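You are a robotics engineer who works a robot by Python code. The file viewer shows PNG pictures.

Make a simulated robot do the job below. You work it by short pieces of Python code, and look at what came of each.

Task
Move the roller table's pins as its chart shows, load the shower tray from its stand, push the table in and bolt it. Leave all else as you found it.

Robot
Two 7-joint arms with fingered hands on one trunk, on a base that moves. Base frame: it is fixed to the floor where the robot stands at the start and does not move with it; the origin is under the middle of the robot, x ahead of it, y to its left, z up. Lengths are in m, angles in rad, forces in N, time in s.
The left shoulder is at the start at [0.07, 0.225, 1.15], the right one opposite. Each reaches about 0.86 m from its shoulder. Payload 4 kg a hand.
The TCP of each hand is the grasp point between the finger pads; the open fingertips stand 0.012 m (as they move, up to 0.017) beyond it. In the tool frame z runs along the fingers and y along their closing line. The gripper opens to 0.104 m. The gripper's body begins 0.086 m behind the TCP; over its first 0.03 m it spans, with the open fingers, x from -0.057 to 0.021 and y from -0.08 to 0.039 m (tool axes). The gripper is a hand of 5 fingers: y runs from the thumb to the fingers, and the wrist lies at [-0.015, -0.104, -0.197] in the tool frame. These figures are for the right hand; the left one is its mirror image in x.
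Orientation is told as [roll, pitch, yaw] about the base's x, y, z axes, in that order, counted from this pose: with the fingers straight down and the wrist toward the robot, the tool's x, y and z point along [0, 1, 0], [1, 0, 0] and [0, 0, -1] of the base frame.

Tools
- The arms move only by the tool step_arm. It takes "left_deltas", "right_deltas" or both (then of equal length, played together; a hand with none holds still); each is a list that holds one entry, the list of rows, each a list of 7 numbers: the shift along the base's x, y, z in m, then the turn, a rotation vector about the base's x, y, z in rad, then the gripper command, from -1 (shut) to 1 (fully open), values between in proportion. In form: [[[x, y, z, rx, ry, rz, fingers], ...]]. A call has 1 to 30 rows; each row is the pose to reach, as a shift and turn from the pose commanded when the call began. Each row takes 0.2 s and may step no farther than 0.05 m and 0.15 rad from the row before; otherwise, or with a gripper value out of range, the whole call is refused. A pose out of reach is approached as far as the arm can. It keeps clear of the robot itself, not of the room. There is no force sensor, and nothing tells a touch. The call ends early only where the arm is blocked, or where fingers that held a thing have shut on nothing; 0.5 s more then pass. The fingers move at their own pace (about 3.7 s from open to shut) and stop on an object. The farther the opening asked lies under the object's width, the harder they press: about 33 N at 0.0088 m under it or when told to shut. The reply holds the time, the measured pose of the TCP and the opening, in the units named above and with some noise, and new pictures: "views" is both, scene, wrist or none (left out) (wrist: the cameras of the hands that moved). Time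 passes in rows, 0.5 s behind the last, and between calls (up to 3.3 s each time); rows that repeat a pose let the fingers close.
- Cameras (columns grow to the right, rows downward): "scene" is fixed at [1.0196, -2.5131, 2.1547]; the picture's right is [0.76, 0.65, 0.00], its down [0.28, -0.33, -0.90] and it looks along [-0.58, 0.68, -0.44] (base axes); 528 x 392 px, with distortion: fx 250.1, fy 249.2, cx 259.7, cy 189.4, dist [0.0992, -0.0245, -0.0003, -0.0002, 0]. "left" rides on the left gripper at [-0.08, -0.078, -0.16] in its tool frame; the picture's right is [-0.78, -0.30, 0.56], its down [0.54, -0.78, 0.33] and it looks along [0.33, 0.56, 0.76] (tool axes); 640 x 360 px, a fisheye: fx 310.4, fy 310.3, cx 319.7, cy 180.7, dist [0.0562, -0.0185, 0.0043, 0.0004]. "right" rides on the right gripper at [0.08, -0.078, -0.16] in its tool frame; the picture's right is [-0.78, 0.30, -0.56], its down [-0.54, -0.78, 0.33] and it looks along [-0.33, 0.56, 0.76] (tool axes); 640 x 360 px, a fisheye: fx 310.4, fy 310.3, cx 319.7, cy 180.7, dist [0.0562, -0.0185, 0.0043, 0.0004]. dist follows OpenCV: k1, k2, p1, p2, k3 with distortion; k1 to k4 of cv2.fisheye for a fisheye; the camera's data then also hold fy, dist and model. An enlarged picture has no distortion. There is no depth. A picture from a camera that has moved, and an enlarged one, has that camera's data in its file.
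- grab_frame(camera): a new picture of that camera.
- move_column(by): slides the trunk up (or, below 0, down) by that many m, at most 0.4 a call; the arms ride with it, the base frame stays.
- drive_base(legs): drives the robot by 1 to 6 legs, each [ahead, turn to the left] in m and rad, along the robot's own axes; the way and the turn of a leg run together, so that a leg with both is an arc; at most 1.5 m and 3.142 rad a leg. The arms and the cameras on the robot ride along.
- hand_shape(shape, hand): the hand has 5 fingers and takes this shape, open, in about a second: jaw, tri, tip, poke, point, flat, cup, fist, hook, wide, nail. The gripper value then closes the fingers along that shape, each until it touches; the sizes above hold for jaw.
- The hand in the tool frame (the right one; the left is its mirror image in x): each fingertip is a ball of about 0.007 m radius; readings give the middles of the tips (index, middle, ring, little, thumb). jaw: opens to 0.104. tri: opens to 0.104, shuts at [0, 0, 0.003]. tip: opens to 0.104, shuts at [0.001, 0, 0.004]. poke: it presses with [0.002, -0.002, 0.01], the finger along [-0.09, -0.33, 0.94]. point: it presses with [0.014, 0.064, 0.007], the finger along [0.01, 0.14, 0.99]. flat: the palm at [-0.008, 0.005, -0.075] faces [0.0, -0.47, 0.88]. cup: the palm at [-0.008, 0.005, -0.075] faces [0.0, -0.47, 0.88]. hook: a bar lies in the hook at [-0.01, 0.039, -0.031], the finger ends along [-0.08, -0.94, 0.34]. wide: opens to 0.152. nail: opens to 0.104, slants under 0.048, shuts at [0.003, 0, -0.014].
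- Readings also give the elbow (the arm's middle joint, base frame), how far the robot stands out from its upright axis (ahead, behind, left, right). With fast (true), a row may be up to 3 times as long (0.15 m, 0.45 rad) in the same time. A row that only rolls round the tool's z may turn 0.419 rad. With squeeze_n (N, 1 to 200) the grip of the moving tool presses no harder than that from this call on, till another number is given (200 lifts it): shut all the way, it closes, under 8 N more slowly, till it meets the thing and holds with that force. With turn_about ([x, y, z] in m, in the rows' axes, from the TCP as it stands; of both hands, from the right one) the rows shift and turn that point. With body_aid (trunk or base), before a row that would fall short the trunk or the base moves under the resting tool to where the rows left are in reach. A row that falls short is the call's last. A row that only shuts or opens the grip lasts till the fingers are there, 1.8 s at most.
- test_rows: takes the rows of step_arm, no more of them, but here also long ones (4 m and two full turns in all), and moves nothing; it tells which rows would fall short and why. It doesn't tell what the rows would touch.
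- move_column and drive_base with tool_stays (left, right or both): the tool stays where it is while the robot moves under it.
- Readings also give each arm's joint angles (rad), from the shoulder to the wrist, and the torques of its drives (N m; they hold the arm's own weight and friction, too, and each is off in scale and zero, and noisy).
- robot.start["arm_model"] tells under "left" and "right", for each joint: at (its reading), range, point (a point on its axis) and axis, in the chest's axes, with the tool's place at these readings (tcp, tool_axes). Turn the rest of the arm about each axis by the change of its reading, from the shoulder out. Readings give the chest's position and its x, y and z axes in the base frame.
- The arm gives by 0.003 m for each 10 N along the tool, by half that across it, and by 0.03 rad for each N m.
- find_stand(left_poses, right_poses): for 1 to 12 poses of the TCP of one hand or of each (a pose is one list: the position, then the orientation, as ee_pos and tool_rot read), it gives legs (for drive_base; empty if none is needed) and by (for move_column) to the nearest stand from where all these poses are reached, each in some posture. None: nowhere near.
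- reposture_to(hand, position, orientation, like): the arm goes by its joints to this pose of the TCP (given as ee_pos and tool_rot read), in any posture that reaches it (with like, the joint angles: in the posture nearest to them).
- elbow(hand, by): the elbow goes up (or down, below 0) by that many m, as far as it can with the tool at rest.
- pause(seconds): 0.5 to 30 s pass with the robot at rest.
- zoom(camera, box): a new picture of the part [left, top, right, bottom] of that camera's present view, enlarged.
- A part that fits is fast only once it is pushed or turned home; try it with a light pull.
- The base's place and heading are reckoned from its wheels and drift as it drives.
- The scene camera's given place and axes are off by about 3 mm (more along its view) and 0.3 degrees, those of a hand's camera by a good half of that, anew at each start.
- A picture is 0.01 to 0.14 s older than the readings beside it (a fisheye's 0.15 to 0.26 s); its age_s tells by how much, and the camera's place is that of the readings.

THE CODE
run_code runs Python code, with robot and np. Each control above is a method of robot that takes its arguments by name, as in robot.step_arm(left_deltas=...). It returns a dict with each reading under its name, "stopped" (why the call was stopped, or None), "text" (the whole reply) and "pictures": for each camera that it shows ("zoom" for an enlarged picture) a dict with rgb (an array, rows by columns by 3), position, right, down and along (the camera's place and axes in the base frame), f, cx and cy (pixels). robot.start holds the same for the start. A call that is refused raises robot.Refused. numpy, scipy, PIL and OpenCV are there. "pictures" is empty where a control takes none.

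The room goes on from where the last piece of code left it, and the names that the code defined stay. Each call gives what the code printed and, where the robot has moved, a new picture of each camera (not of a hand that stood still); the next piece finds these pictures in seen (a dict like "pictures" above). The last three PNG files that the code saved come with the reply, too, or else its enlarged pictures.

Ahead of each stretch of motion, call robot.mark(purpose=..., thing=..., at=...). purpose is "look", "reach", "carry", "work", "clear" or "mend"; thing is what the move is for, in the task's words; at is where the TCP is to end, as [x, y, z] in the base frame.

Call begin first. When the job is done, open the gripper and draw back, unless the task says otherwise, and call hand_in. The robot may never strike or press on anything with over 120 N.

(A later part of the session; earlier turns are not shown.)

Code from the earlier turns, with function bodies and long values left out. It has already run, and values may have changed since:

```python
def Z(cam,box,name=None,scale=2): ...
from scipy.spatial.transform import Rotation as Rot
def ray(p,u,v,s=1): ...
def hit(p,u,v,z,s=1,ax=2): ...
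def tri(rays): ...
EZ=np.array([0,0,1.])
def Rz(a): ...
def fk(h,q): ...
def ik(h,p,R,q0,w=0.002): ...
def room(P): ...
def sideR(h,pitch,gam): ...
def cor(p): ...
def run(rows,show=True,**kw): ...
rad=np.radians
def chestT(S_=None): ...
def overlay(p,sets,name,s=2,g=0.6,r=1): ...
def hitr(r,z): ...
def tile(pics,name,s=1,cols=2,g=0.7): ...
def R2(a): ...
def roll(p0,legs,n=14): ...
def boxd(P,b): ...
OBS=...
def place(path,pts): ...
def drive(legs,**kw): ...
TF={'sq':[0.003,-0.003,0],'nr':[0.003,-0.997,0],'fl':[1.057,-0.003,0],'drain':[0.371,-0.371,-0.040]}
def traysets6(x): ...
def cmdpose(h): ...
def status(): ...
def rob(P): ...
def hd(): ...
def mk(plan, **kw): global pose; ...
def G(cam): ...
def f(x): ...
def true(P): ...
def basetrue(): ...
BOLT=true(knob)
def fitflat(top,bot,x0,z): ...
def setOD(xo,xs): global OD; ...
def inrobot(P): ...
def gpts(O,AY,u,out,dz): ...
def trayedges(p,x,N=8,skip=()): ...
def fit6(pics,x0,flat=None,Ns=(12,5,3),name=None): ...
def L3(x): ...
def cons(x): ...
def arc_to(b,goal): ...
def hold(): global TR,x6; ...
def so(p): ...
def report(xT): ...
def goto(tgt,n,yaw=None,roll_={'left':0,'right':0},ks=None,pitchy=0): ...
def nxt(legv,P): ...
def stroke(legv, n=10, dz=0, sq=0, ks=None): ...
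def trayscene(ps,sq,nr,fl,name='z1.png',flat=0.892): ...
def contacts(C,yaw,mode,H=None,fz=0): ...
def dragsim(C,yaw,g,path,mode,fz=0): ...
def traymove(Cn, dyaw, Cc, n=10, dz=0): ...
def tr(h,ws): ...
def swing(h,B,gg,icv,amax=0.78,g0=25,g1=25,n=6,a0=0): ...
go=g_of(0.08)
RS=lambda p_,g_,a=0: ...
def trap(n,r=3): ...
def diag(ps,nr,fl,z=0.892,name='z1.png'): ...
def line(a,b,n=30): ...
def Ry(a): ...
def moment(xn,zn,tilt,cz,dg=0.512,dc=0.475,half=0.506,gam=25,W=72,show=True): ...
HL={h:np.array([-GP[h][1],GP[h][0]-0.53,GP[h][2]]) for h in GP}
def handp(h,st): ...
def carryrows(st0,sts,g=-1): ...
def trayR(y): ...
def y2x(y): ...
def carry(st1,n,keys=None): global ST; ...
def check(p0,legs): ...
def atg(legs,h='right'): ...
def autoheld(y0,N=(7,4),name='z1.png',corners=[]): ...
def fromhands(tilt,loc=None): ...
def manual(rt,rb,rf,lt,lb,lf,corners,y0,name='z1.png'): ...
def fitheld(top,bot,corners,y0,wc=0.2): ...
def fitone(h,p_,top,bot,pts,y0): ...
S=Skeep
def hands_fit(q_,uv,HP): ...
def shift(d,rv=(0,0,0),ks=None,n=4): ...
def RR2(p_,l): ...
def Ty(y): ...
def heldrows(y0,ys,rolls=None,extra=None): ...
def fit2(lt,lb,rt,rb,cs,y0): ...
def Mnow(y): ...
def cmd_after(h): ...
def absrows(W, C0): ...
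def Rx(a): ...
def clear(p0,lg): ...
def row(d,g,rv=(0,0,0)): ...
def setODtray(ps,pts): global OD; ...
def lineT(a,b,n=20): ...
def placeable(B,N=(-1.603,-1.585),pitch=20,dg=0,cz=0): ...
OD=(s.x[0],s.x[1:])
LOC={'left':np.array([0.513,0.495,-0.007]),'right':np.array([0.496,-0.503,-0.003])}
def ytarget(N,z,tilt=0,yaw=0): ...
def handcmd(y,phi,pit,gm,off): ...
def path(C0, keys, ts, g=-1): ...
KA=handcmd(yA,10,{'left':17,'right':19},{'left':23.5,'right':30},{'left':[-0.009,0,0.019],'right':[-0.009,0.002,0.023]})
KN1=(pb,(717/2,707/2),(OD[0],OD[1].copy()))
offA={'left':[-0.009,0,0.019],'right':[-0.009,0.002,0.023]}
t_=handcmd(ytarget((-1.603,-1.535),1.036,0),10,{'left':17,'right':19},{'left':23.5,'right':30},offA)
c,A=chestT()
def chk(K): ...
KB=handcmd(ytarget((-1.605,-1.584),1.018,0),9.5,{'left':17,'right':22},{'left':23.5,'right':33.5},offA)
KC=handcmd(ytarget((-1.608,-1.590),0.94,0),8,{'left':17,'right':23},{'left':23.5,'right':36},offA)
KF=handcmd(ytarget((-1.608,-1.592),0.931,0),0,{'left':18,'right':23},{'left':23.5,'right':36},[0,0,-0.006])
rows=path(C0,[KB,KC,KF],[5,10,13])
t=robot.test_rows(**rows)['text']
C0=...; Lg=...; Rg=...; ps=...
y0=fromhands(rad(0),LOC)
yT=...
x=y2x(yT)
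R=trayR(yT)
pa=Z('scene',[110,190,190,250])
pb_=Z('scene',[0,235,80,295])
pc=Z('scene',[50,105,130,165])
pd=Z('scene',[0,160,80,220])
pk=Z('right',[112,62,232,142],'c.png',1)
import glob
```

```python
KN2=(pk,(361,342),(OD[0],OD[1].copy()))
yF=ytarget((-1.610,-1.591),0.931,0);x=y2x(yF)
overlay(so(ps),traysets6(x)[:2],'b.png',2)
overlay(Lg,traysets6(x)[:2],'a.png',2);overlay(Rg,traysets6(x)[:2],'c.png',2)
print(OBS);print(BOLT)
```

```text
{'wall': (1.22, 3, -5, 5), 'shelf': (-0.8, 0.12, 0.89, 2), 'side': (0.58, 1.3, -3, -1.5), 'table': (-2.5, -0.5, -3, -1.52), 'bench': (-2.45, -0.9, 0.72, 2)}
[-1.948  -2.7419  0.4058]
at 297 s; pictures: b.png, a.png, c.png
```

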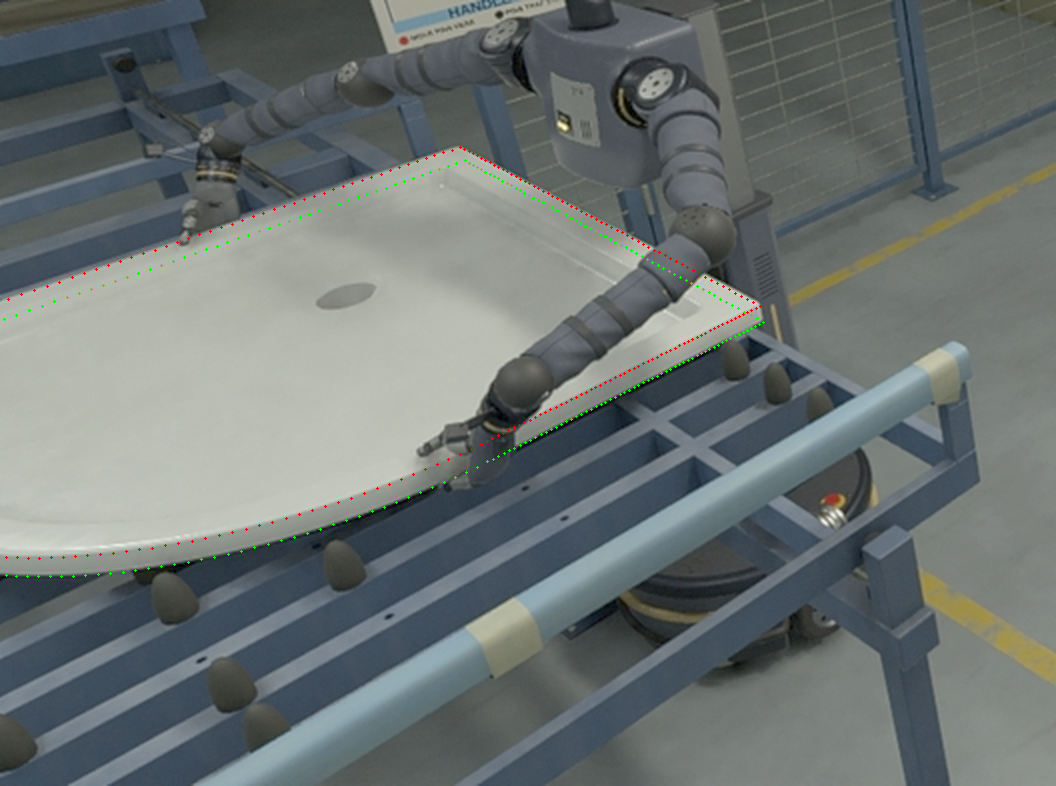

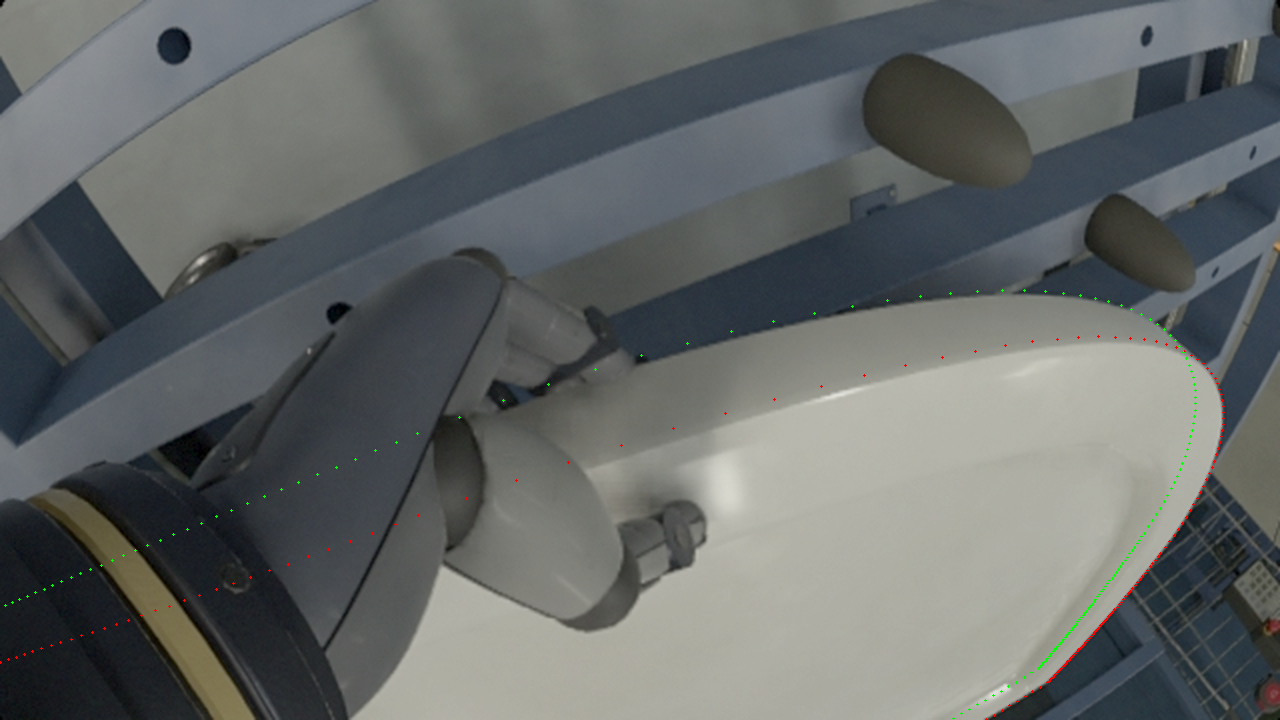

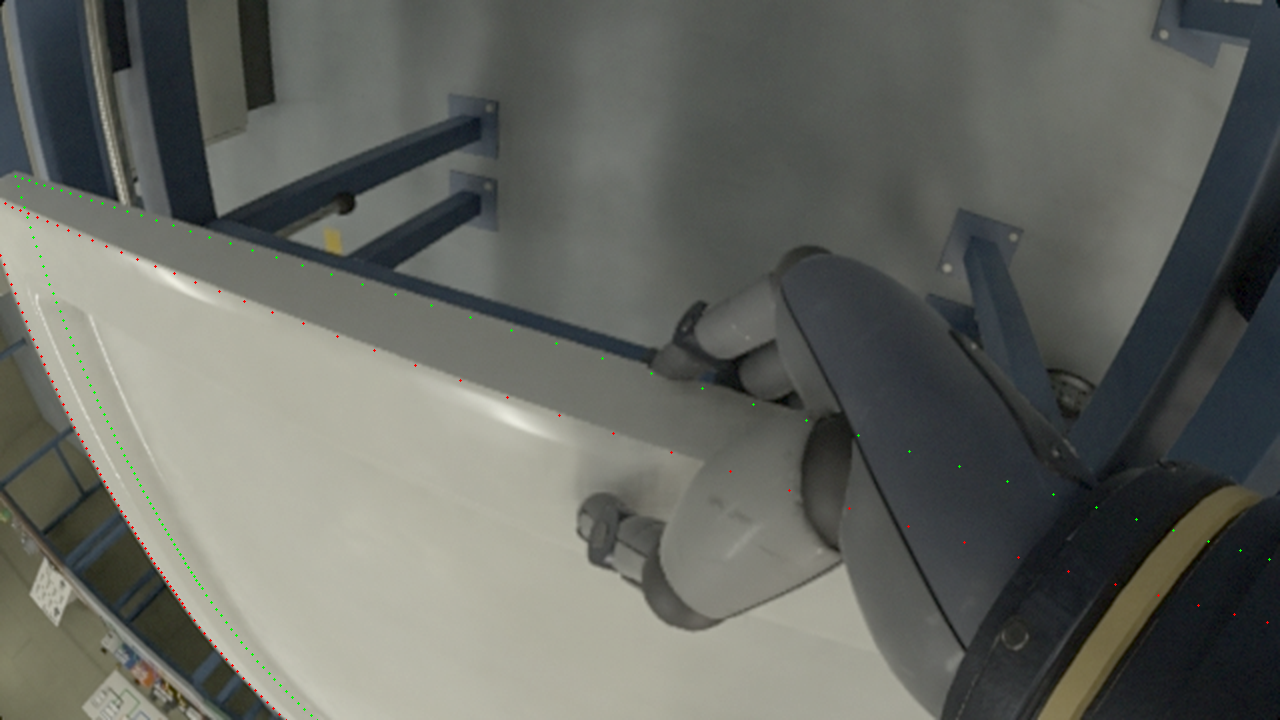

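```python
def rayT(p,u,v,od=None,s=1):
    od=od or OD;o,d=ray(p,u,v,s);o=room(o);d=room(d)
    return np.r_[R2(od[0])@o[:2]+od[1],o[2]],Rz(od[0])@d
r1=rayT(KN1[0],*KN1[1]);r2=rayT(KN2[0],*KN2[1]);print(r1,r2,tri([r1,r2]))
for Y in(-2.6,-2.65,-2.7,-2.74): print(Y,[ (o+d*(Y-o[1])/d[1]).round(3) for o,d in (r1,r2)])
for nm,(u,v) in {'leg1':(474,127),'leg2':(474,201),'leg3':(982,252)}.items(): print(nm,hitr(rayT(Rg,u,v,s=2),0.005))
def fwdR(a,yaw=0): 
    z=np.array([np.cos(a),0,-np.sin(a)]);y=np.array([np.sin(a),0,np.cos(a)]);return Rz(yaw)@np.stack([np.cross(y,z),y,z],1)
C0={h:(inrobot(cmdpose(h)[0]),Rz(-hd())@cmdpose(h)[1]) for h in HL}
dX=Rz(-basetrue()[2])@np.array([1.,0,0]);dY=Rz(-basetrue()[2])@np.array([0,1.,0])
for h in HL: print(h,Rot.from_matrix(fwdR(rad(50))@C0[h][1].T).as_rotvec(),Rot.from_matrix(fwdR(rad(90))@C0[h][1].T).as_rotvec())
print({k:v for k,v in S.items() if 'stands' in k or 'trunk' in k})
print(robot.start['text'][:1500])
```

```text
(array([-2.2616, -1.9955,  1.1534]), array([ 0.3284, -0.6588, -0.6769])) (array([-2.2572, -2.0429,  1.0538]), array([ 0.3542, -0.6749, -0.6473])) (array([-1.868 , -2.7849,  0.3423]), [0.0001, 0.0001])
-2.6 [array([-1.96 , -2.6  ,  0.532]), array([-1.965, -2.6  ,  0.519])]
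-2.65 [array([-1.935, -2.65 ,  0.481]), array([-1.939, -2.65 ,  0.472])]
-2.7 [array([-1.91, -2.7 ,  0.43]), array([-1.912, -2.7  ,  0.424])]
-2.74 [array([-1.891, -2.74 ,  0.389]), array([-1.891, -2.74 ,  0.385])]
leg1 [-1.9239 -2.7473  0.005 ]
leg2 [-1.7617 -2.7488  0.005 ]
leg3 [-1.9158 -1.7633  0.005 ]
left [ 1.7881 -1.1943 -1.0671] [ 1.2357 -0.7547 -1.5167]
right [-2.0392 -0.77    1.2136] [-1.4441 -0.4209  1.7681]
{'trunk travel left (down, up)': [-0.738, 0.202], 'stands out': [0.647, 0.27, 0.557, 0.813]}
time: 0.0
left_ee_pos: [0.4509, 0.2521, 0.9753]
left_tool_rot: [0.001, 0.0, 0.001]
left_gripper_width: 0.1034
left_shape: jaw
left_fingertips: [[-0.0062, 0.0585, 0.0029], [0.0111, 0.0589, 0.0038], [0.0281, 0.06, 0.0004], [0.043, 0.0574, -0.0191], [0.0, -0.059, 0.0025]]
left_joint angles: [0.613, 0.864, -0.325, 2.361, 0.829, -1.843, 0.794]
left_joint torques: [9.85, 6.82, 4.82, 1.49, -0.69, 0.6, -0.06]
left_elbow: [0.2131, 0.4723, 0.9822]
right_ee_pos: [0.4277, -0.1053, 0.9578]
right_tool_rot: [0.002, -0.001, -0.001]
right_gripper_width: 0.1039
right_shape: jaw
right_fingertips: [[0.0061, 0.0577, 0.0029], [-0.0105, 0.0597, 0.0045], [-0.0281, 0.0588, -0.0007], [-0.0429, 0.0566, -0.0193], [0.0007, -0.0578, 0.0021]]
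right_joint angles: [1.148, 0.653, -1.114, 2.384, -2.36, 1.901, -1.751]
right_joint torques: [8.73, 1.94, 2.84, 0.55, -0.85, -0.31, -0.27]
right_elbow: [0.3231, -0.4101, 1.0468]
trunk travel left (down, up): [-0.645, 0.295]
robot x, y, heading: [-0.0022, 0.0015, 0.002]
stands out: [0.528, 0.27, 0.551, 0.486]
chest position: [0.0005, 0.0005, 1.1502]
chest axes: [[1.0, 0.0, -0.0002], [0.0, 1.0, -0.0001], [0.0002, 0.0001, 1.0]]
at 297 s; pictures: scene
```

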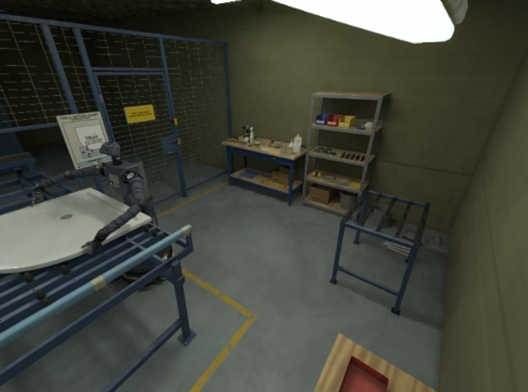

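```python
def slerp(Ra,Rb,k): return Rot.from_rotvec(Rot.from_matrix(Rb@Ra.T).as_rotvec()*k).as_matrix()@Ra
def sim2(rows,every=2,q0=None):
    c,A=chestT();out={}
    for k,v in rows.items():
        h=k.split('_')[0];p0,R0_,_=cmdpose(h);q=np.array(S[h+'_joint angles']);print(h);s=1 if h=='right' else -1
        for i,r in enumerate(v[0]):
            p=p0+r[:3];R=Rot.from_rotvec(r[3:6]).as_matrix()@R0_
            q,e=ik(h,A.T@(p-c),A.T@R,q);pts=fk(h,q)[2]
            if i%every==0 or i==len(v[0])-1: print(i,q.round(2),round(e,3),'tcp',true(p).round(3),'el',true(c+A@pts[3]).round(2),'wr',true(c+A@pts[5]).round(2),'cam',true(p+R@[s*.08,-.078,-.16]).round(2))
        out[h]=q
    return out
B_=lambda P,R,g,*n:(rob(np.array(P)),Rz(hd())@R,g,*n)
RT={'left':fwdR(rad(70),-0.35),'right':fwdR(rad(60),0)}
PT={'left':[0.42,0.17,1.12],'right':[0.44,-0.33,1.12]}
outd={'left':dX*0.052+dY*0.008-EZ*0.002,'right':-dX*0.047+dY*0.04-EZ*0.004}
plan={}
for h in HL:
    p0,R0_=C0[h];p1=p0+outd[h];p2=p1+dY*0.04+EZ*0.11
    plan[h]=[B_(p0,R0_,go,1),B_(p1,R0_,go,4),B_(p2,slerp(R0_,RT[h],0.12),go,3),B_(PT[h],RT[h],1.0 if h=='right' else go)]
rows=mk(plan,rstep=0.14);print(len(rows['left_deltas'][0]))
sim2(rows)
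print([l for l in robot.test_rows(**rows)['text'].split('\n') if 'fingertips' not in l])
```

```text
25
left
0 [ 1.05  0.98 -1.26  1.1   2.01 -1.03  1.69] 0.0 tcp [-1.113 -2.104  0.918] el [-0.99 -1.71  1.15] wr [-0.98 -2.01  1.07] cam [-0.97 -2.11  1.05]
2 [ 1.05  0.98 -1.25  1.01  2.04 -1.08  1.61] 0.0 tcp [-1.087 -2.103  0.917] el [-1.   -1.71  1.15] wr [-0.95 -2.01  1.07] cam [-0.94 -2.11  1.05]
4 [ 1.04  0.98 -1.23  0.93  2.07 -1.13  1.54] 0.0 tcp [-1.061 -2.096  0.916] el [-0.99 -1.71  1.15] wr [-0.93 -2.    1.07] cam [-0.92 -2.11  1.04]
6 [ 1.1   1.11 -1.23  1.14  1.99 -1.13  1.55] 0.0 tcp [-1.06  -2.078  0.965] el [-0.97 -1.68  1.18] wr [-0.93 -1.99  1.12] cam [-0.93 -2.09  1.11]
8 [ 1.18  1.23 -1.21  1.33  1.93 -1.19  1.57] 0.0 tcp [-1.061 -2.056  1.026] el [-0.96 -1.66  1.2 ] wr [-0.94 -1.97  1.19] cam [-0.94 -2.07  1.18]
10 [ 1.21  1.3  -1.19  1.47  1.83 -1.16  1.45] 0.0 tcp [-1.067 -2.038  1.047] el [-0.95 -1.64  1.21] wr [-0.96 -1.95  1.22] cam [-0.98 -2.05  1.22]
12 [ 1.23  1.37 -1.18  1.64  1.73 -1.12  1.35] 0.0 tcp [-1.08  -2.02   1.066] el [-0.95 -1.61  1.22] wr [-0.98 -1.92  1.24] cam [-1.02 -2.02  1.25]
14 [ 1.25  1.43 -1.16  1.81  1.63 -1.08  1.26] 0.0 tcp [-1.1   -2.002  1.082] el [-0.94 -1.6   1.23] wr [-1.01 -1.9   1.26] cam [-1.07 -1.98  1.27]
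16 [ 1.26  1.48 -1.15  1.99  1.51 -1.03  1.19] 0.0 tcp [-1.127 -1.983  1.095] el [-0.94 -1.58  1.24] wr [-1.05 -1.87  1.27] cam [-1.13 -1.94  1.29]
18 [ 1.28  1.51 -1.14  2.16  1.37 -1.    1.15] 0.0 tcp [-1.16  -1.965  1.106] el [-0.94 -1.57  1.24] wr [-1.09 -1.84  1.28] cam [-1.18 -1.9   1.29]
20 [ 1.29  1.5  -1.13  2.33  1.21 -1.    1.13] 0.0 tcp [-1.199 -1.947  1.114] el [-0.94 -1.57  1.24] wr [-1.14 -1.81  1.28] cam [-1.24 -1.85  1.28]
22 [ 1.3   1.44 -1.13  2.49  1.02 -1.05  1.12] 0.0 tcp [-1.244 -1.929  1.118] el [-0.94 -1.59  1.24] wr [-1.19 -1.78  1.28] cam [-1.29 -1.81  1.27]
24 [ 1.22  1.24 -1.02  2.49  0.96 -1.16  0.95] 0.033 tcp [-1.294 -1.912  1.12 ] el [-0.96 -1.65  1.21] wr [-1.23 -1.79  1.28] cam [-1.34 -1.77  1.24]
right
0 [ 1.22  1.18 -1.92  0.47 -0.3   1.13 -2.05] 0.0 tcp [-2.111 -2.088  0.922] el [-2.01 -1.75  1.19] wr [-2.21 -1.96  1.07] cam [-2.25 -2.05  1.06]
2 [ 1.1   1.06 -1.86  0.15 -0.22  1.32 -2.14] 0.001 tcp [-2.134 -2.072  0.92 ] el [-1.99 -1.77  1.16] wr [-2.23 -1.94  1.07] cam [-2.27 -2.04  1.06]
4 [ 1.05  1.1  -1.85  0.13 -0.18  1.35 -2.18] 0.006 tcp [-2.158 -2.048  0.918] el [-1.99 -1.76  1.15] wr [-2.25 -1.91  1.07] cam [-2.29 -2.01  1.06]
6 [ 1.33  1.39 -1.86  0.62 -0.48  1.16 -2.16] 0.0 tcp [-2.159 -2.026  0.967] el [-2.04 -1.69  1.22] wr [-2.25 -1.9   1.12] cam [-2.28 -2.    1.12]
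8 [ 1.51  1.57 -1.73  0.87 -0.83  1.17 -2.08] 0.0 tcp [-2.158 -2.008  1.028] el [-2.05 -1.64  1.24] wr [-2.24 -1.88  1.19] cam [-2.26 -1.98  1.19]
10 [ 1.55  1.68 -1.66  1.08 -1.    1.09 -2.17] 0.0 tcp [-2.15  -1.995  1.049] el [-2.05 -1.6   1.24] wr [-2.22 -1.86  1.21] cam [-2.23 -1.96  1.23]
12 [ 1.57  1.79 -1.6   1.3  -1.15  1.   -2.25] 0.0 tcp [-2.13  -1.984  1.067] el [-2.05 -1.57  1.24] wr [-2.19 -1.84  1.23] cam [-2.17 -1.95  1.25]
14 [ 1.58  1.89 -1.57  1.54 -1.28  0.91 -2.31] 0.0 tcp [-2.098 -1.975  1.083] el [-2.05 -1.54  1.24] wr [-2.15 -1.83  1.24] cam [-2.11 -1.92  1.27]
16 [ 1.58  1.97 -1.54  1.78 -1.44  0.8  -2.34] 0.0 tcp [-2.056 -1.969  1.096] el [-2.04 -1.51  1.24] wr [-2.1  -1.81  1.25] cam [-2.04 -1.9   1.28]
18 [ 1.57  2.02 -1.53  2.01 -1.64  0.71 -2.32] 0.0 tcp [-2.003 -1.965  1.106] el [-2.04 -1.49  1.24] wr [-2.04 -1.8   1.26] cam [-1.96 -1.88  1.28]
20 [ 1.59  2.03 -1.54  2.23 -1.93  0.67 -2.22] 0.0 tcp [-1.941 -1.964  1.114] el [-2.03 -1.49  1.24] wr [-1.97 -1.79  1.25] cam [-1.88 -1.85  1.26]
22 [ 1.64  1.96 -1.6   2.43 -2.28  0.72 -2.08] 0.0 tcp [-1.87  -1.967  1.118] el [-2.04 -1.51  1.23] wr [-1.9  -1.79  1.25] cam [-1.8  -1.83  1.24]
24 [ 1.52  1.75 -1.52  2.49 -2.54  0.8  -1.99] 0.022 tcp [-1.791 -1.973  1.12 ] el [-2.05 -1.58  1.24] wr [-1.84 -1.81  1.24] cam [-1.72 -1.82  1.22]
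['left hand would fall short: row 24, 25 (row 24: joint 4 at its end (1 is at the shoulder); short by 0.017 m and 0.087 rad; the last pose is in reach with the trunk moved by -0.1 m; with body_aid the robot looks for a place from which the rows are in reach)', 'right hand would fall short: row 3, 4, 5, 6, 25 (row 3: joint 4 at its end (1 is at the shoulder); short by 0.011 m and 0.0 rad; the last pose is in reach with the trunk moved by -0.1 m; with body_aid the robot looks for a place from which the rows are in reach)']
at 297 s; pictures: scene
```

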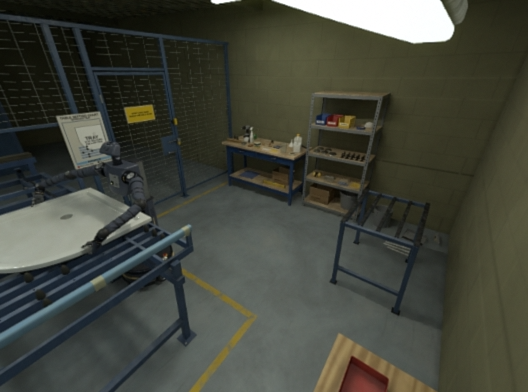

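```python
RT={'left':fwdR(rad(75),-0.35),'right':fwdR(rad(62),0)}
PT={'left':[0.47,0.22,1.12],'right':[0.50,-0.34,1.12]}
outd={'left':dX*0.052+dY*0.015-EZ*0.002,'right':-dX*0.044+dY*0.07-EZ*0.003}
plan={}
for h in HL:
    p0,R0_=C0[h];p1=p0+outd[h];p2=p1+dY*0.03+EZ*0.11
    R1=R0_ if h=='left' else Rz(yF[5])@sideR(h,rad(32),rad(35))
    plan[h]=[B_(p0,R0_,go,1),B_(p1,R1,go,4),B_(p2,slerp(R1,RT[h],0.12),go,3),B_(PT[h],RT[h],go)]
rows=mk(plan,rstep=0.14);print(len(rows['left_deltas'][0]))
sim2(rows,4)
print([l for l in robot.test_rows(**rows)['text'].split('\n') if 'fingertips' not in l])
for h in HL:
    s=1 if h=='right' else -1
    T=np.array([[0.006,0.047,0.006],[-0.011,0.047,0.007],[-0.028,0.048,0.003],[-0.043,0.046,-0.015],[0,-0.048,0.005]])*[s,1,1]
    p0,R0_,_=cmdpose(h)
    for i in (0,2,4,5,6,7,8):
        r=rows[h+'_deltas'][0][i];P=p0+r[:3]+T@(Rot.from_rotvec(r[3:6]).as_matrix()@R0_).T
        print(h,i,[true(p)[[0,2]].round(3).tolist() for p in P])
```

```text
25
left
0 [ 1.05  0.98 -1.26  1.1   2.01 -1.03  1.69] 0.0 tcp [-1.113 -2.104  0.918] el [-0.99 -1.71  1.15] wr [-0.98 -2.01  1.07] cam [-0.97 -2.11  1.05]
4 [ 1.03  1.01 -1.23  0.97  2.07 -1.12  1.55] 0.0 tcp [-1.061 -2.089  0.916] el [-0.99 -1.7   1.15] wr [-0.93 -2.    1.07] cam [-0.92 -2.1   1.04]
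8 [ 1.19  1.21 -1.2   1.3   1.93 -1.21  1.56] 0.0 tcp [-1.061 -2.059  1.026] el [-0.96 -1.66  1.2 ] wr [-0.94 -1.97  1.19] cam [-0.94 -2.08  1.18]
12 [ 1.25  1.31 -1.18  1.54  1.75 -1.18  1.3 ] 0.0 tcp [-1.075 -2.033  1.066] el [-0.95 -1.63  1.22] wr [-0.97 -1.94  1.24] cam [-1.01 -2.04  1.25]
16 [ 1.29  1.39 -1.15  1.83  1.56 -1.12  1.09] 0.0 tcp [-1.112 -2.007  1.095] el [-0.95 -1.61  1.23] wr [-1.03 -1.9   1.28] cam [-1.11 -1.98  1.29]
20 [ 1.32  1.42 -1.14  2.12  1.35 -1.05  0.93] 0.0 tcp [-1.167 -1.981  1.114] el [-0.94 -1.6   1.24] wr [-1.11 -1.86  1.29] cam [-1.2  -1.9   1.29]
24 [ 1.33  1.35 -1.15  2.39  1.06 -1.04  0.81] 0.0 tcp [-1.24  -1.958  1.12 ] el [-0.95 -1.62  1.23] wr [-1.19 -1.82  1.28] cam [-1.29 -1.82  1.25]
right
0 [ 1.22  1.18 -1.92  0.47 -0.3   1.13 -2.05] 0.0 tcp [-2.111 -2.088  0.922] el [-2.01 -1.75  1.19] wr [-2.21 -1.96  1.07] cam [-2.25 -2.05  1.06]
4 [ 1.32  1.42 -1.96  0.76 -0.5   0.97 -2.1 ] 0.0 tcp [-2.155 -2.018  0.919] el [-2.04 -1.68  1.22] wr [-2.23 -1.89  1.09] cam [-2.26 -1.99  1.08]
8 [ 1.53  1.69 -1.67  1.11 -1.07  1.08 -1.98] 0.0 tcp [-2.155 -1.988  1.029] el [-2.05 -1.6   1.24] wr [-2.22 -1.86  1.2 ] cam [-2.23 -1.96  1.21]
12 [ 1.57  1.8  -1.58  1.38 -1.3   0.96 -2.19] 0.0 tcp [-2.13  -1.99   1.068] el [-2.05 -1.57  1.24] wr [-2.17 -1.85  1.24] cam [-2.15 -1.95  1.26]
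16 [ 1.57  1.88 -1.53  1.74 -1.57  0.8  -2.27] 0.0 tcp [-2.058 -1.999  1.096] el [-2.05 -1.54  1.24] wr [-2.09 -1.84  1.26] cam [-2.03 -1.93  1.28]
20 [ 1.58  1.86 -1.52  2.11 -2.    0.71 -2.17] 0.0 tcp [-1.944 -2.014  1.114] el [-2.05 -1.54  1.24] wr [-1.97 -1.84  1.26] cam [-1.88 -1.9   1.26]
24 [ 1.58  1.59 -1.57  2.37 -2.54  0.88 -1.98] 0.0 tcp [-1.796 -2.034  1.12 ] el [-2.05 -1.63  1.24] wr [-1.83 -1.85  1.25] cam [-1.73 -1.88  1.22]
['every row is in reach']
left 0 [[-1.102, 0.872], [-1.109, 0.87], [-1.112, 0.868], [-1.102, 0.873], [-1.132, 0.962]]
left 2 [[-1.076, 0.871], [-1.083, 0.869], [-1.086, 0.867], [-1.077, 0.872], [-1.107, 0.961]]
left 4 [[-1.05, 0.87], [-1.057, 0.868], [-1.06, 0.866], [-1.05, 0.871], [-1.08, 0.96]]
left 5 [[-1.048, 0.886], [-1.054, 0.883], [-1.056, 0.88], [-1.046, 0.885], [-1.082, 0.974]]
left 6 [[-1.046, 0.921], [-1.052, 0.917], [-1.053, 0.914], [-1.042, 0.919], [-1.083, 1.008]]
left 7 [[-1.045, 0.959], [-1.05, 0.955], [-1.05, 0.951], [-1.038, 0.956], [-1.085, 1.044]]
left 8 [[-1.044, 0.984], [-1.048, 0.979], [-1.047, 0.975], [-1.035, 0.979], [-1.087, 1.066]]
right 0 [[-2.128, 0.878], [-2.117, 0.874], [-2.111, 0.87], [-2.115, 0.874], [-2.09, 0.965]]
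right 2 [[-2.153, 0.878], [-2.143, 0.873], [-2.138, 0.869], [-2.142, 0.873], [-2.108, 0.961]]
right 4 [[-2.179, 0.878], [-2.17, 0.873], [-2.165, 0.868], [-2.169, 0.873], [-2.126, 0.957]]
right 5 [[-2.181, 0.895], [-2.173, 0.888], [-2.169, 0.884], [-2.173, 0.888], [-2.125, 0.971]]
right 6 [[-2.182, 0.931], [-2.175, 0.924], [-2.172, 0.918], [-2.177, 0.923], [-2.123, 1.004]]
right 7 [[-2.183, 0.969], [-2.177, 0.962], [-2.175, 0.956], [-2.181, 0.96], [-2.121, 1.039]]
right 8 [[-2.184, 0.994], [-2.179, 0.986], [-2.178, 0.98], [-2.185, 0.984], [-2.12, 1.061]]
at 297 s; pictures: scene
```

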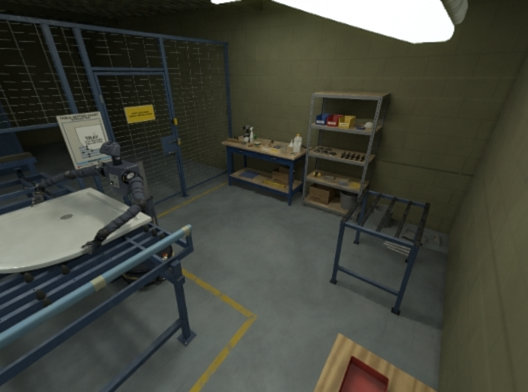

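```python
robot.mark(purpose='clear',thing='shower tray',at=[float(v) for v in rob(np.array(PT['right']))])
r=run(rows);print(S['stands out'])
ps=Z('scene',[0,160,200,310]);overlay(so(ps),traysets6(y2x(yF))[:2],'a.png',2)
Lg=G('left');Rg=G('right');tile([Lg,Rg],'b.png',2,1)
```

```text
t 304.8 stopped None base [-1.3857, -1.5886, -1.379] chest z 1.2419
  left [-1.0787, -2.0088, 1.1207] [0.002, -0.258, -1.73] w 0.0783 q [1.34, 1.337, -1.152, 2.382, 1.059, -1.063, 0.81] tau [8.25, 1.83, 5.94, -0.82, -0.87, 0.83, -0.04] el [-0.8245, -1.6458, 1.2316]
  right [-1.6285, -2.1438, 1.1175] [-0.021, -0.494, -1.373] w 0.0789 q [1.653, 1.602, -1.651, 2.372, -2.56, 0.867, -1.993] tau [3.79, -0.35, 4.19, -0.8, -0.94, -0.74, -0.19] el [-1.916, -1.7681, 1.2413]
  NOTE ["left joints allow a turn about the tool's z of: [3.84, -1.92]", "right joints allow a turn about the tool's z of: [5.585, -0.524]"]
[0.558, 0.27, 0.611, 0.624]
at 305 s; pictures: scene, right, left, a.png, b.png
```

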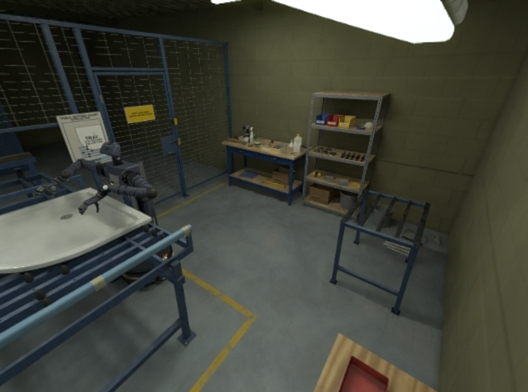

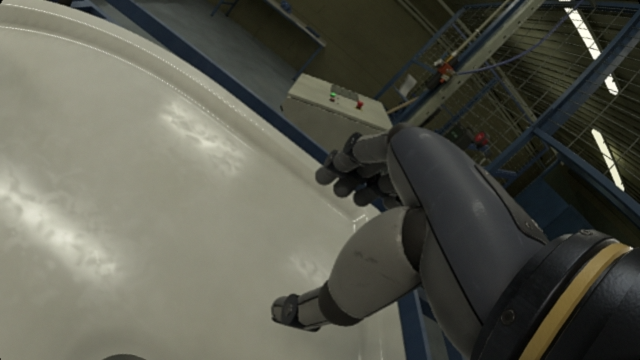

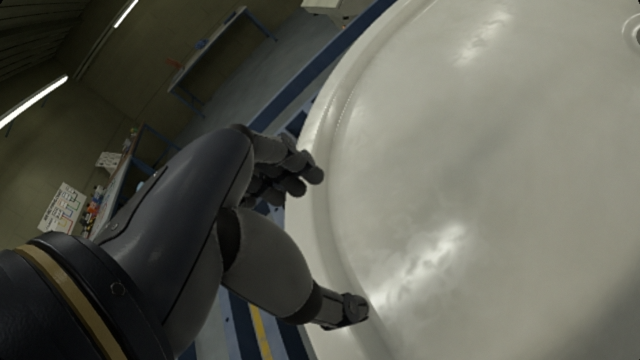

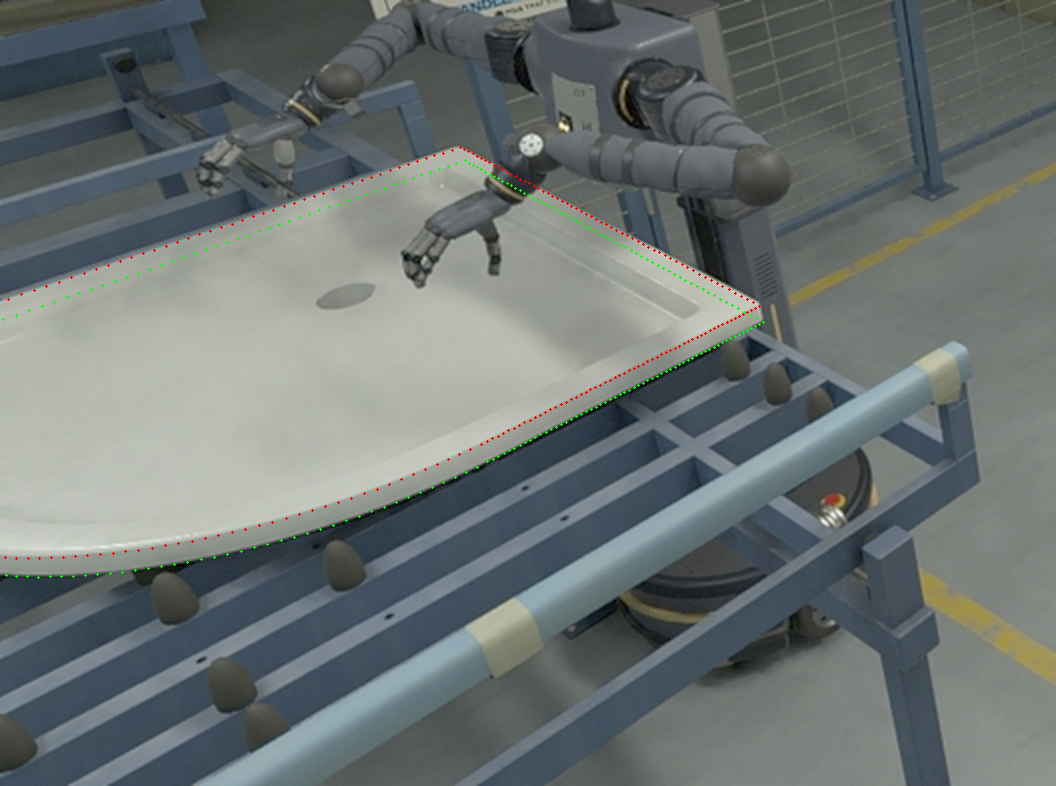

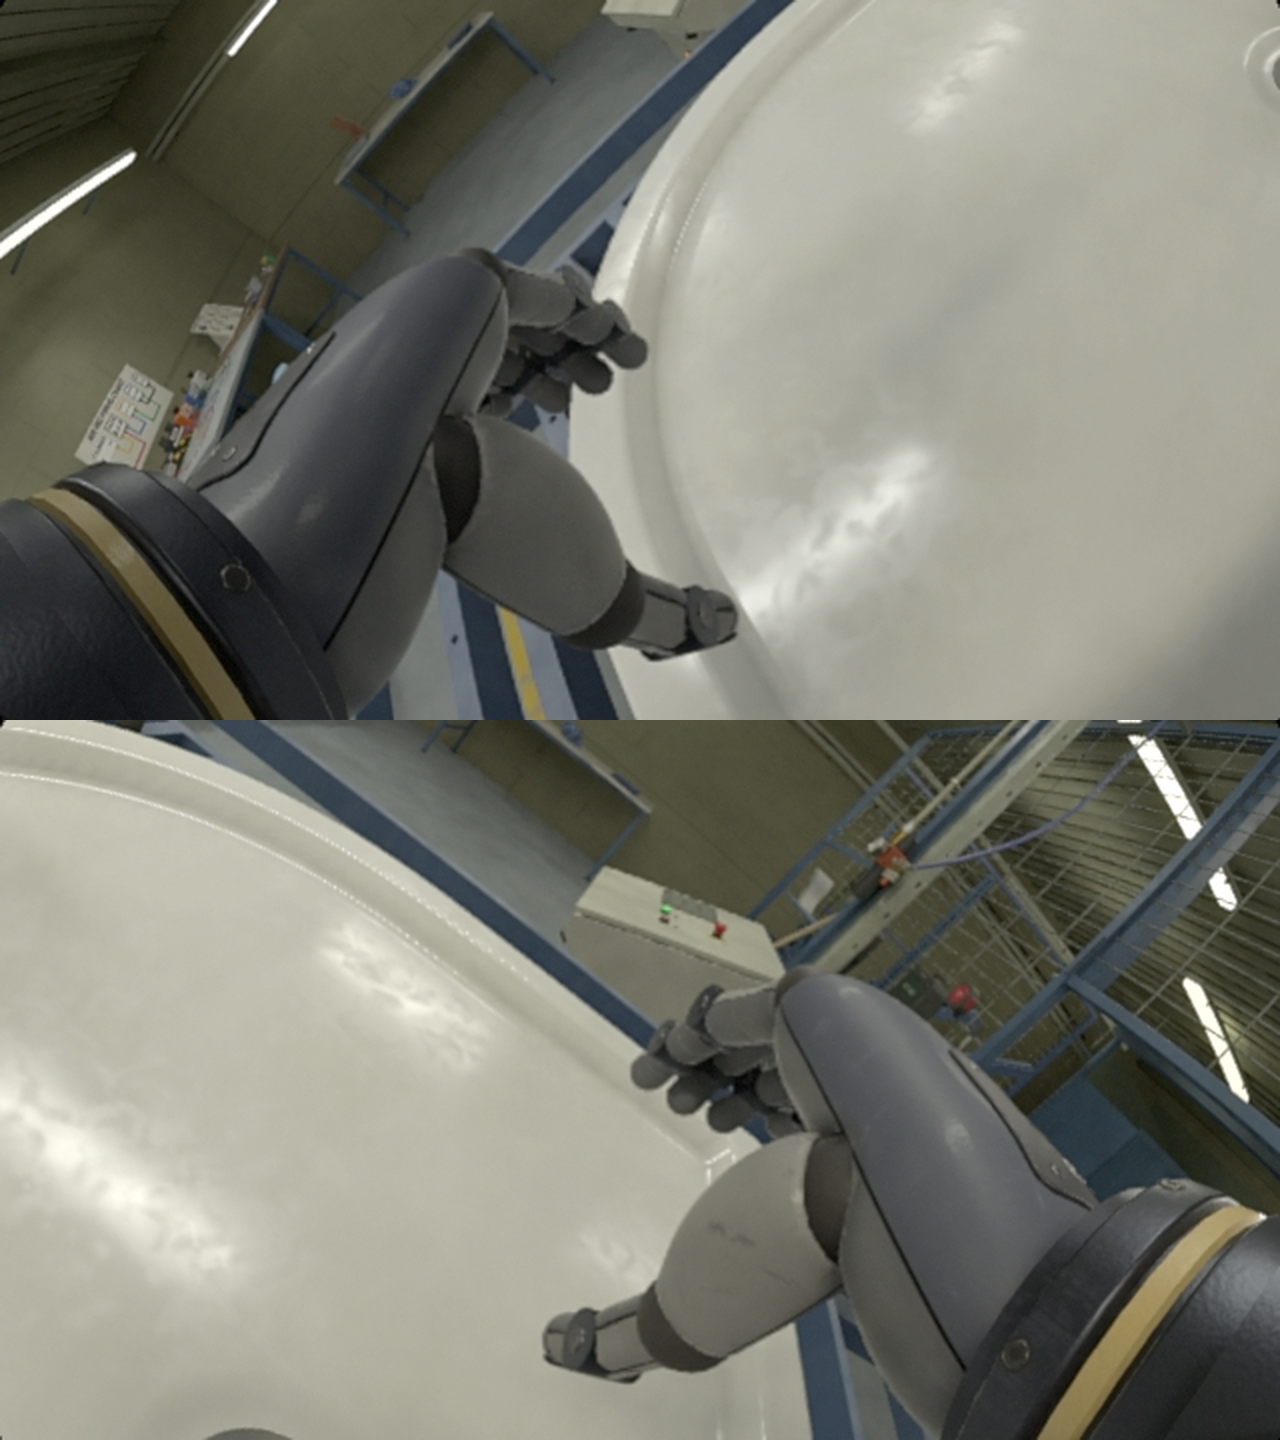

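```python
o,d=ray(cor(ps),122,63,2);o=room(o);d=room(d)
for Y in(-1.76,-1.78): print('bumper',o+d*(Y-o[1])/d[1])
for nm,(u,v) in {'bench leg a':(408,234),'bench leg b':(553,81),'side leg':(360,300)}.items(): print(nm,hitr(rayT(Lg,u,v,s=2),0.0))
print('desk corner',tri([rayT(Lg,603,12,s=2),rayT(Rg,578,909-720,s=2)]))
B=basetrue();print(B)
legs=[[-0.06,0],[-0.22,-B[2]]]
P=roll(B,legs);print(P[-1])
y1=P[-1][1];x1=P[-1][0]
r_=0.5
legs+=[[(-0.02-r_)-x1,0],[r_*np.pi/2,-np.pi/2]]
P=roll(B,legs);print(P[-1]);
legs+=[[P[-1][1]+2.25,0]]
P=roll(B,legs);print(P[-1],legs)
col=np.array([[-.062,.085],[-.062,-.085],[-.18,.085],[-.18,-.085]])
print('column-table',boxd(place(P,col),(-2.4,-0.55,-2.96,-1.555)).min(),'column-beam',boxd(place(P,col),(-3,-1.89,-1.58,-1.50)).min())
for L_ in[(-1.74,-1.772),(-0.55,-1.79),(-0.55,-2.74)]: print(L_,np.hypot(P[:,0]-L_[0],P[:,1]-L_[1]).min())
arms=np.array([[.15,.62],[.15,-.62],[.56,.25],[.56,-.4]]);Q=place(P,arms);print(Q[...,0].min(),Q[...,0].max())
p1=Z('scene',[0,280,150,392],'a.png',2);p2=Z('scene',[0,150,60,195],'b.png',2)
```

```text
bumper [-3.7543 -1.76    0.7926]
bumper [-3.6443 -1.78    0.8255]
bench leg a [ 0.081  -7.2751  0.    ]
bench leg b [-1.7714 -7.2628  0.    ]
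side leg [ 0.7644 -7.0334 -0.    ]
desk corner (array([-1.752 , -3.7653,  0.7775]), [0.0831, 0.0831])
[-1.4985 -1.5078 -1.488 ]
[-1.6508 -1.3124  0.    ]
[-0.02   -1.8124 -1.5708]
[-0.02   -2.25   -1.5708] [[-0.06, 0], [-0.22, np.float64(1.487961229923761)], [np.float64(1.130762007032018), 0], [0.7853981633974483, -1.5707963267948966], [np.float64(0.43756629525017354), 0]]
column-table 0.10190663111286558 column-beam 0.11844401518109905
(-1.74, -1.772) 0.3579415670866984
(-0.55, -1.79) 0.47850764503712556
(-0.55, -2.74) 0.7218032973047437
-2.1088787051658855 0.6097523464959278
at 305 s; pictures: a.png, b.png
```

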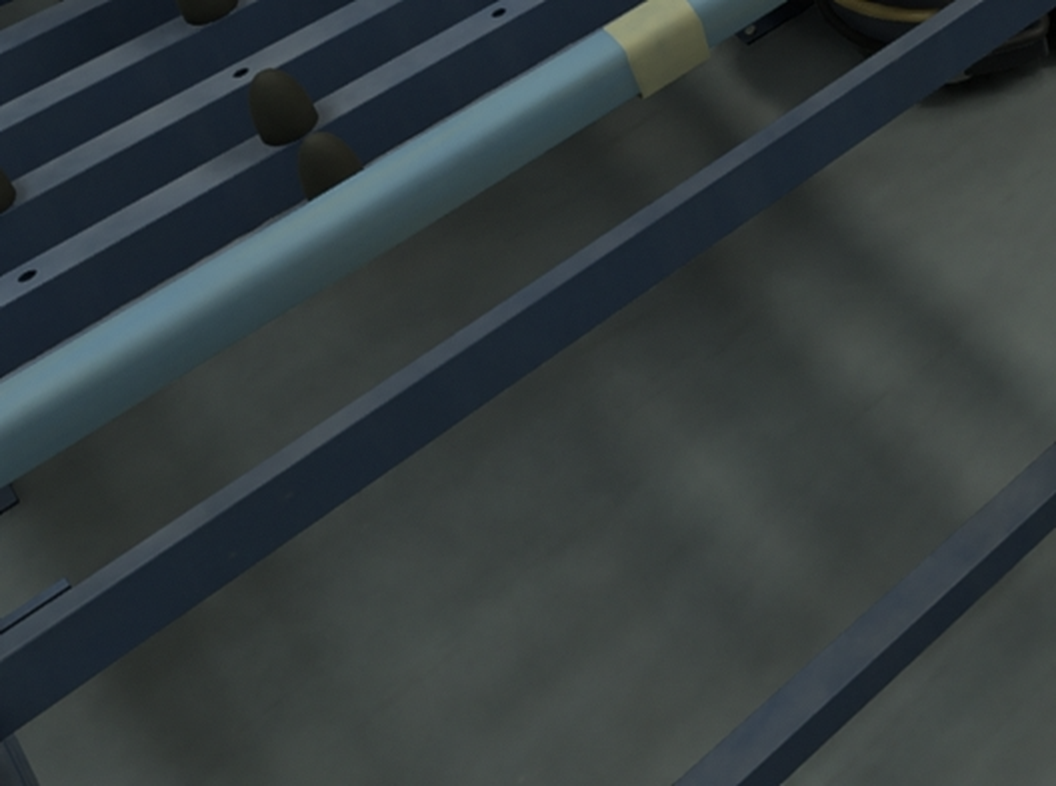

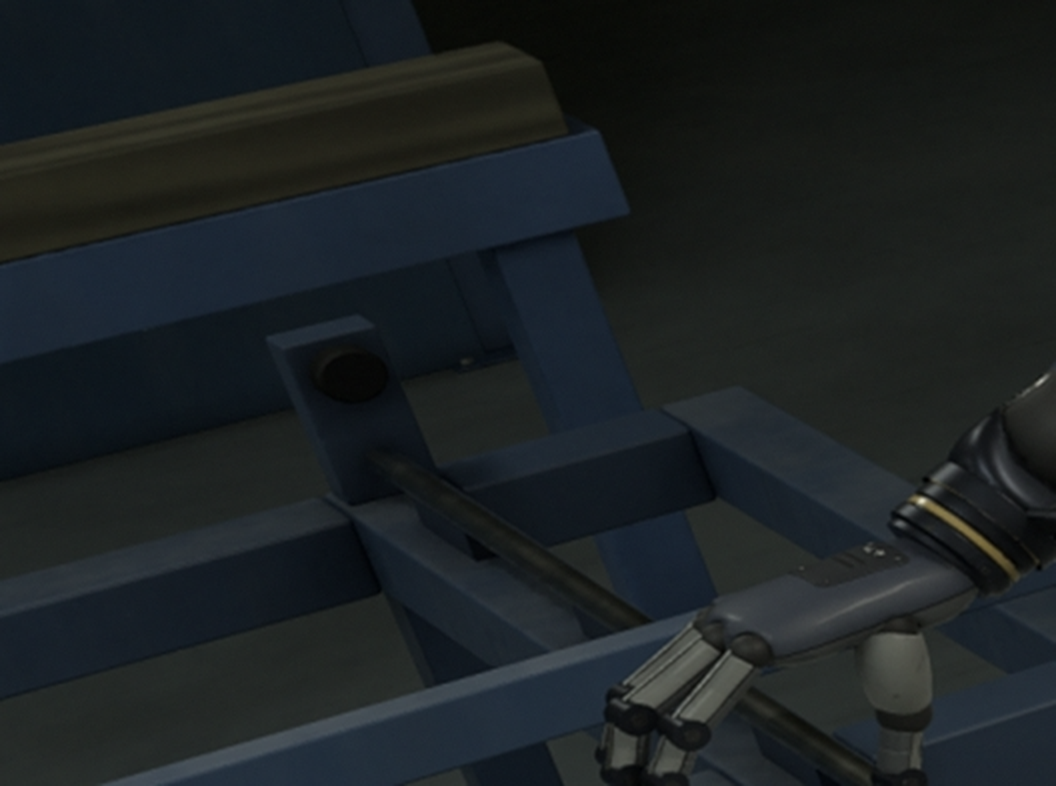

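```python
legs=[[-0.06,0],[-0.24,-B[2]]];P=roll(B,legs);x1=P[-1][0];r_=0.5
legs+=[[(-0.05-r_)-x1,0],[r_*np.pi/2,-np.pi/2],[0.25,0]];print(roll(B,legs)[-1])
robot.mark(purpose='reach',thing="roller table's handle",at=atg(legs,'right'))
r=drive(legs);print(basetrue())
Lg=G('left');Rg=G('right');tile([Lg,Rg],'b.png',2,1)
```

```text
[-0.05   -2.0501 -1.5708]
t 320.8 stopped None base [0.0983, -1.9201, -1.516] chest z 1.2427
  left [0.3425, -2.3775, 1.119] [0.001, -0.251, -1.862] w 0.0783 q [1.34, 1.333, -1.15, 2.379, 1.066, -1.068, 0.805] tau [8.66, 2.24, 6.0, -0.48, -0.8, 0.72, -0.05] el [0.6484, -2.0512, 1.2291]
  right [-0.2178, -2.4381, 1.1193] [-0.018, -0.492, -1.507] w 0.0789 q [1.646, 1.6, -1.646, 2.372, -2.56, 0.869, -1.993] tau [3.87, -0.9, 3.9, -0.67, -0.91, -0.62, -0.25] el [-0.4597, -2.0268, 1.2433]
 room pose [-0.061  -1.9216 -1.5989]
  NOTE ['cut short: leg 2, 4']
[-0.0593 -1.9988 -1.625 ]
at 321 s; pictures: scene, right, left, b.png
```

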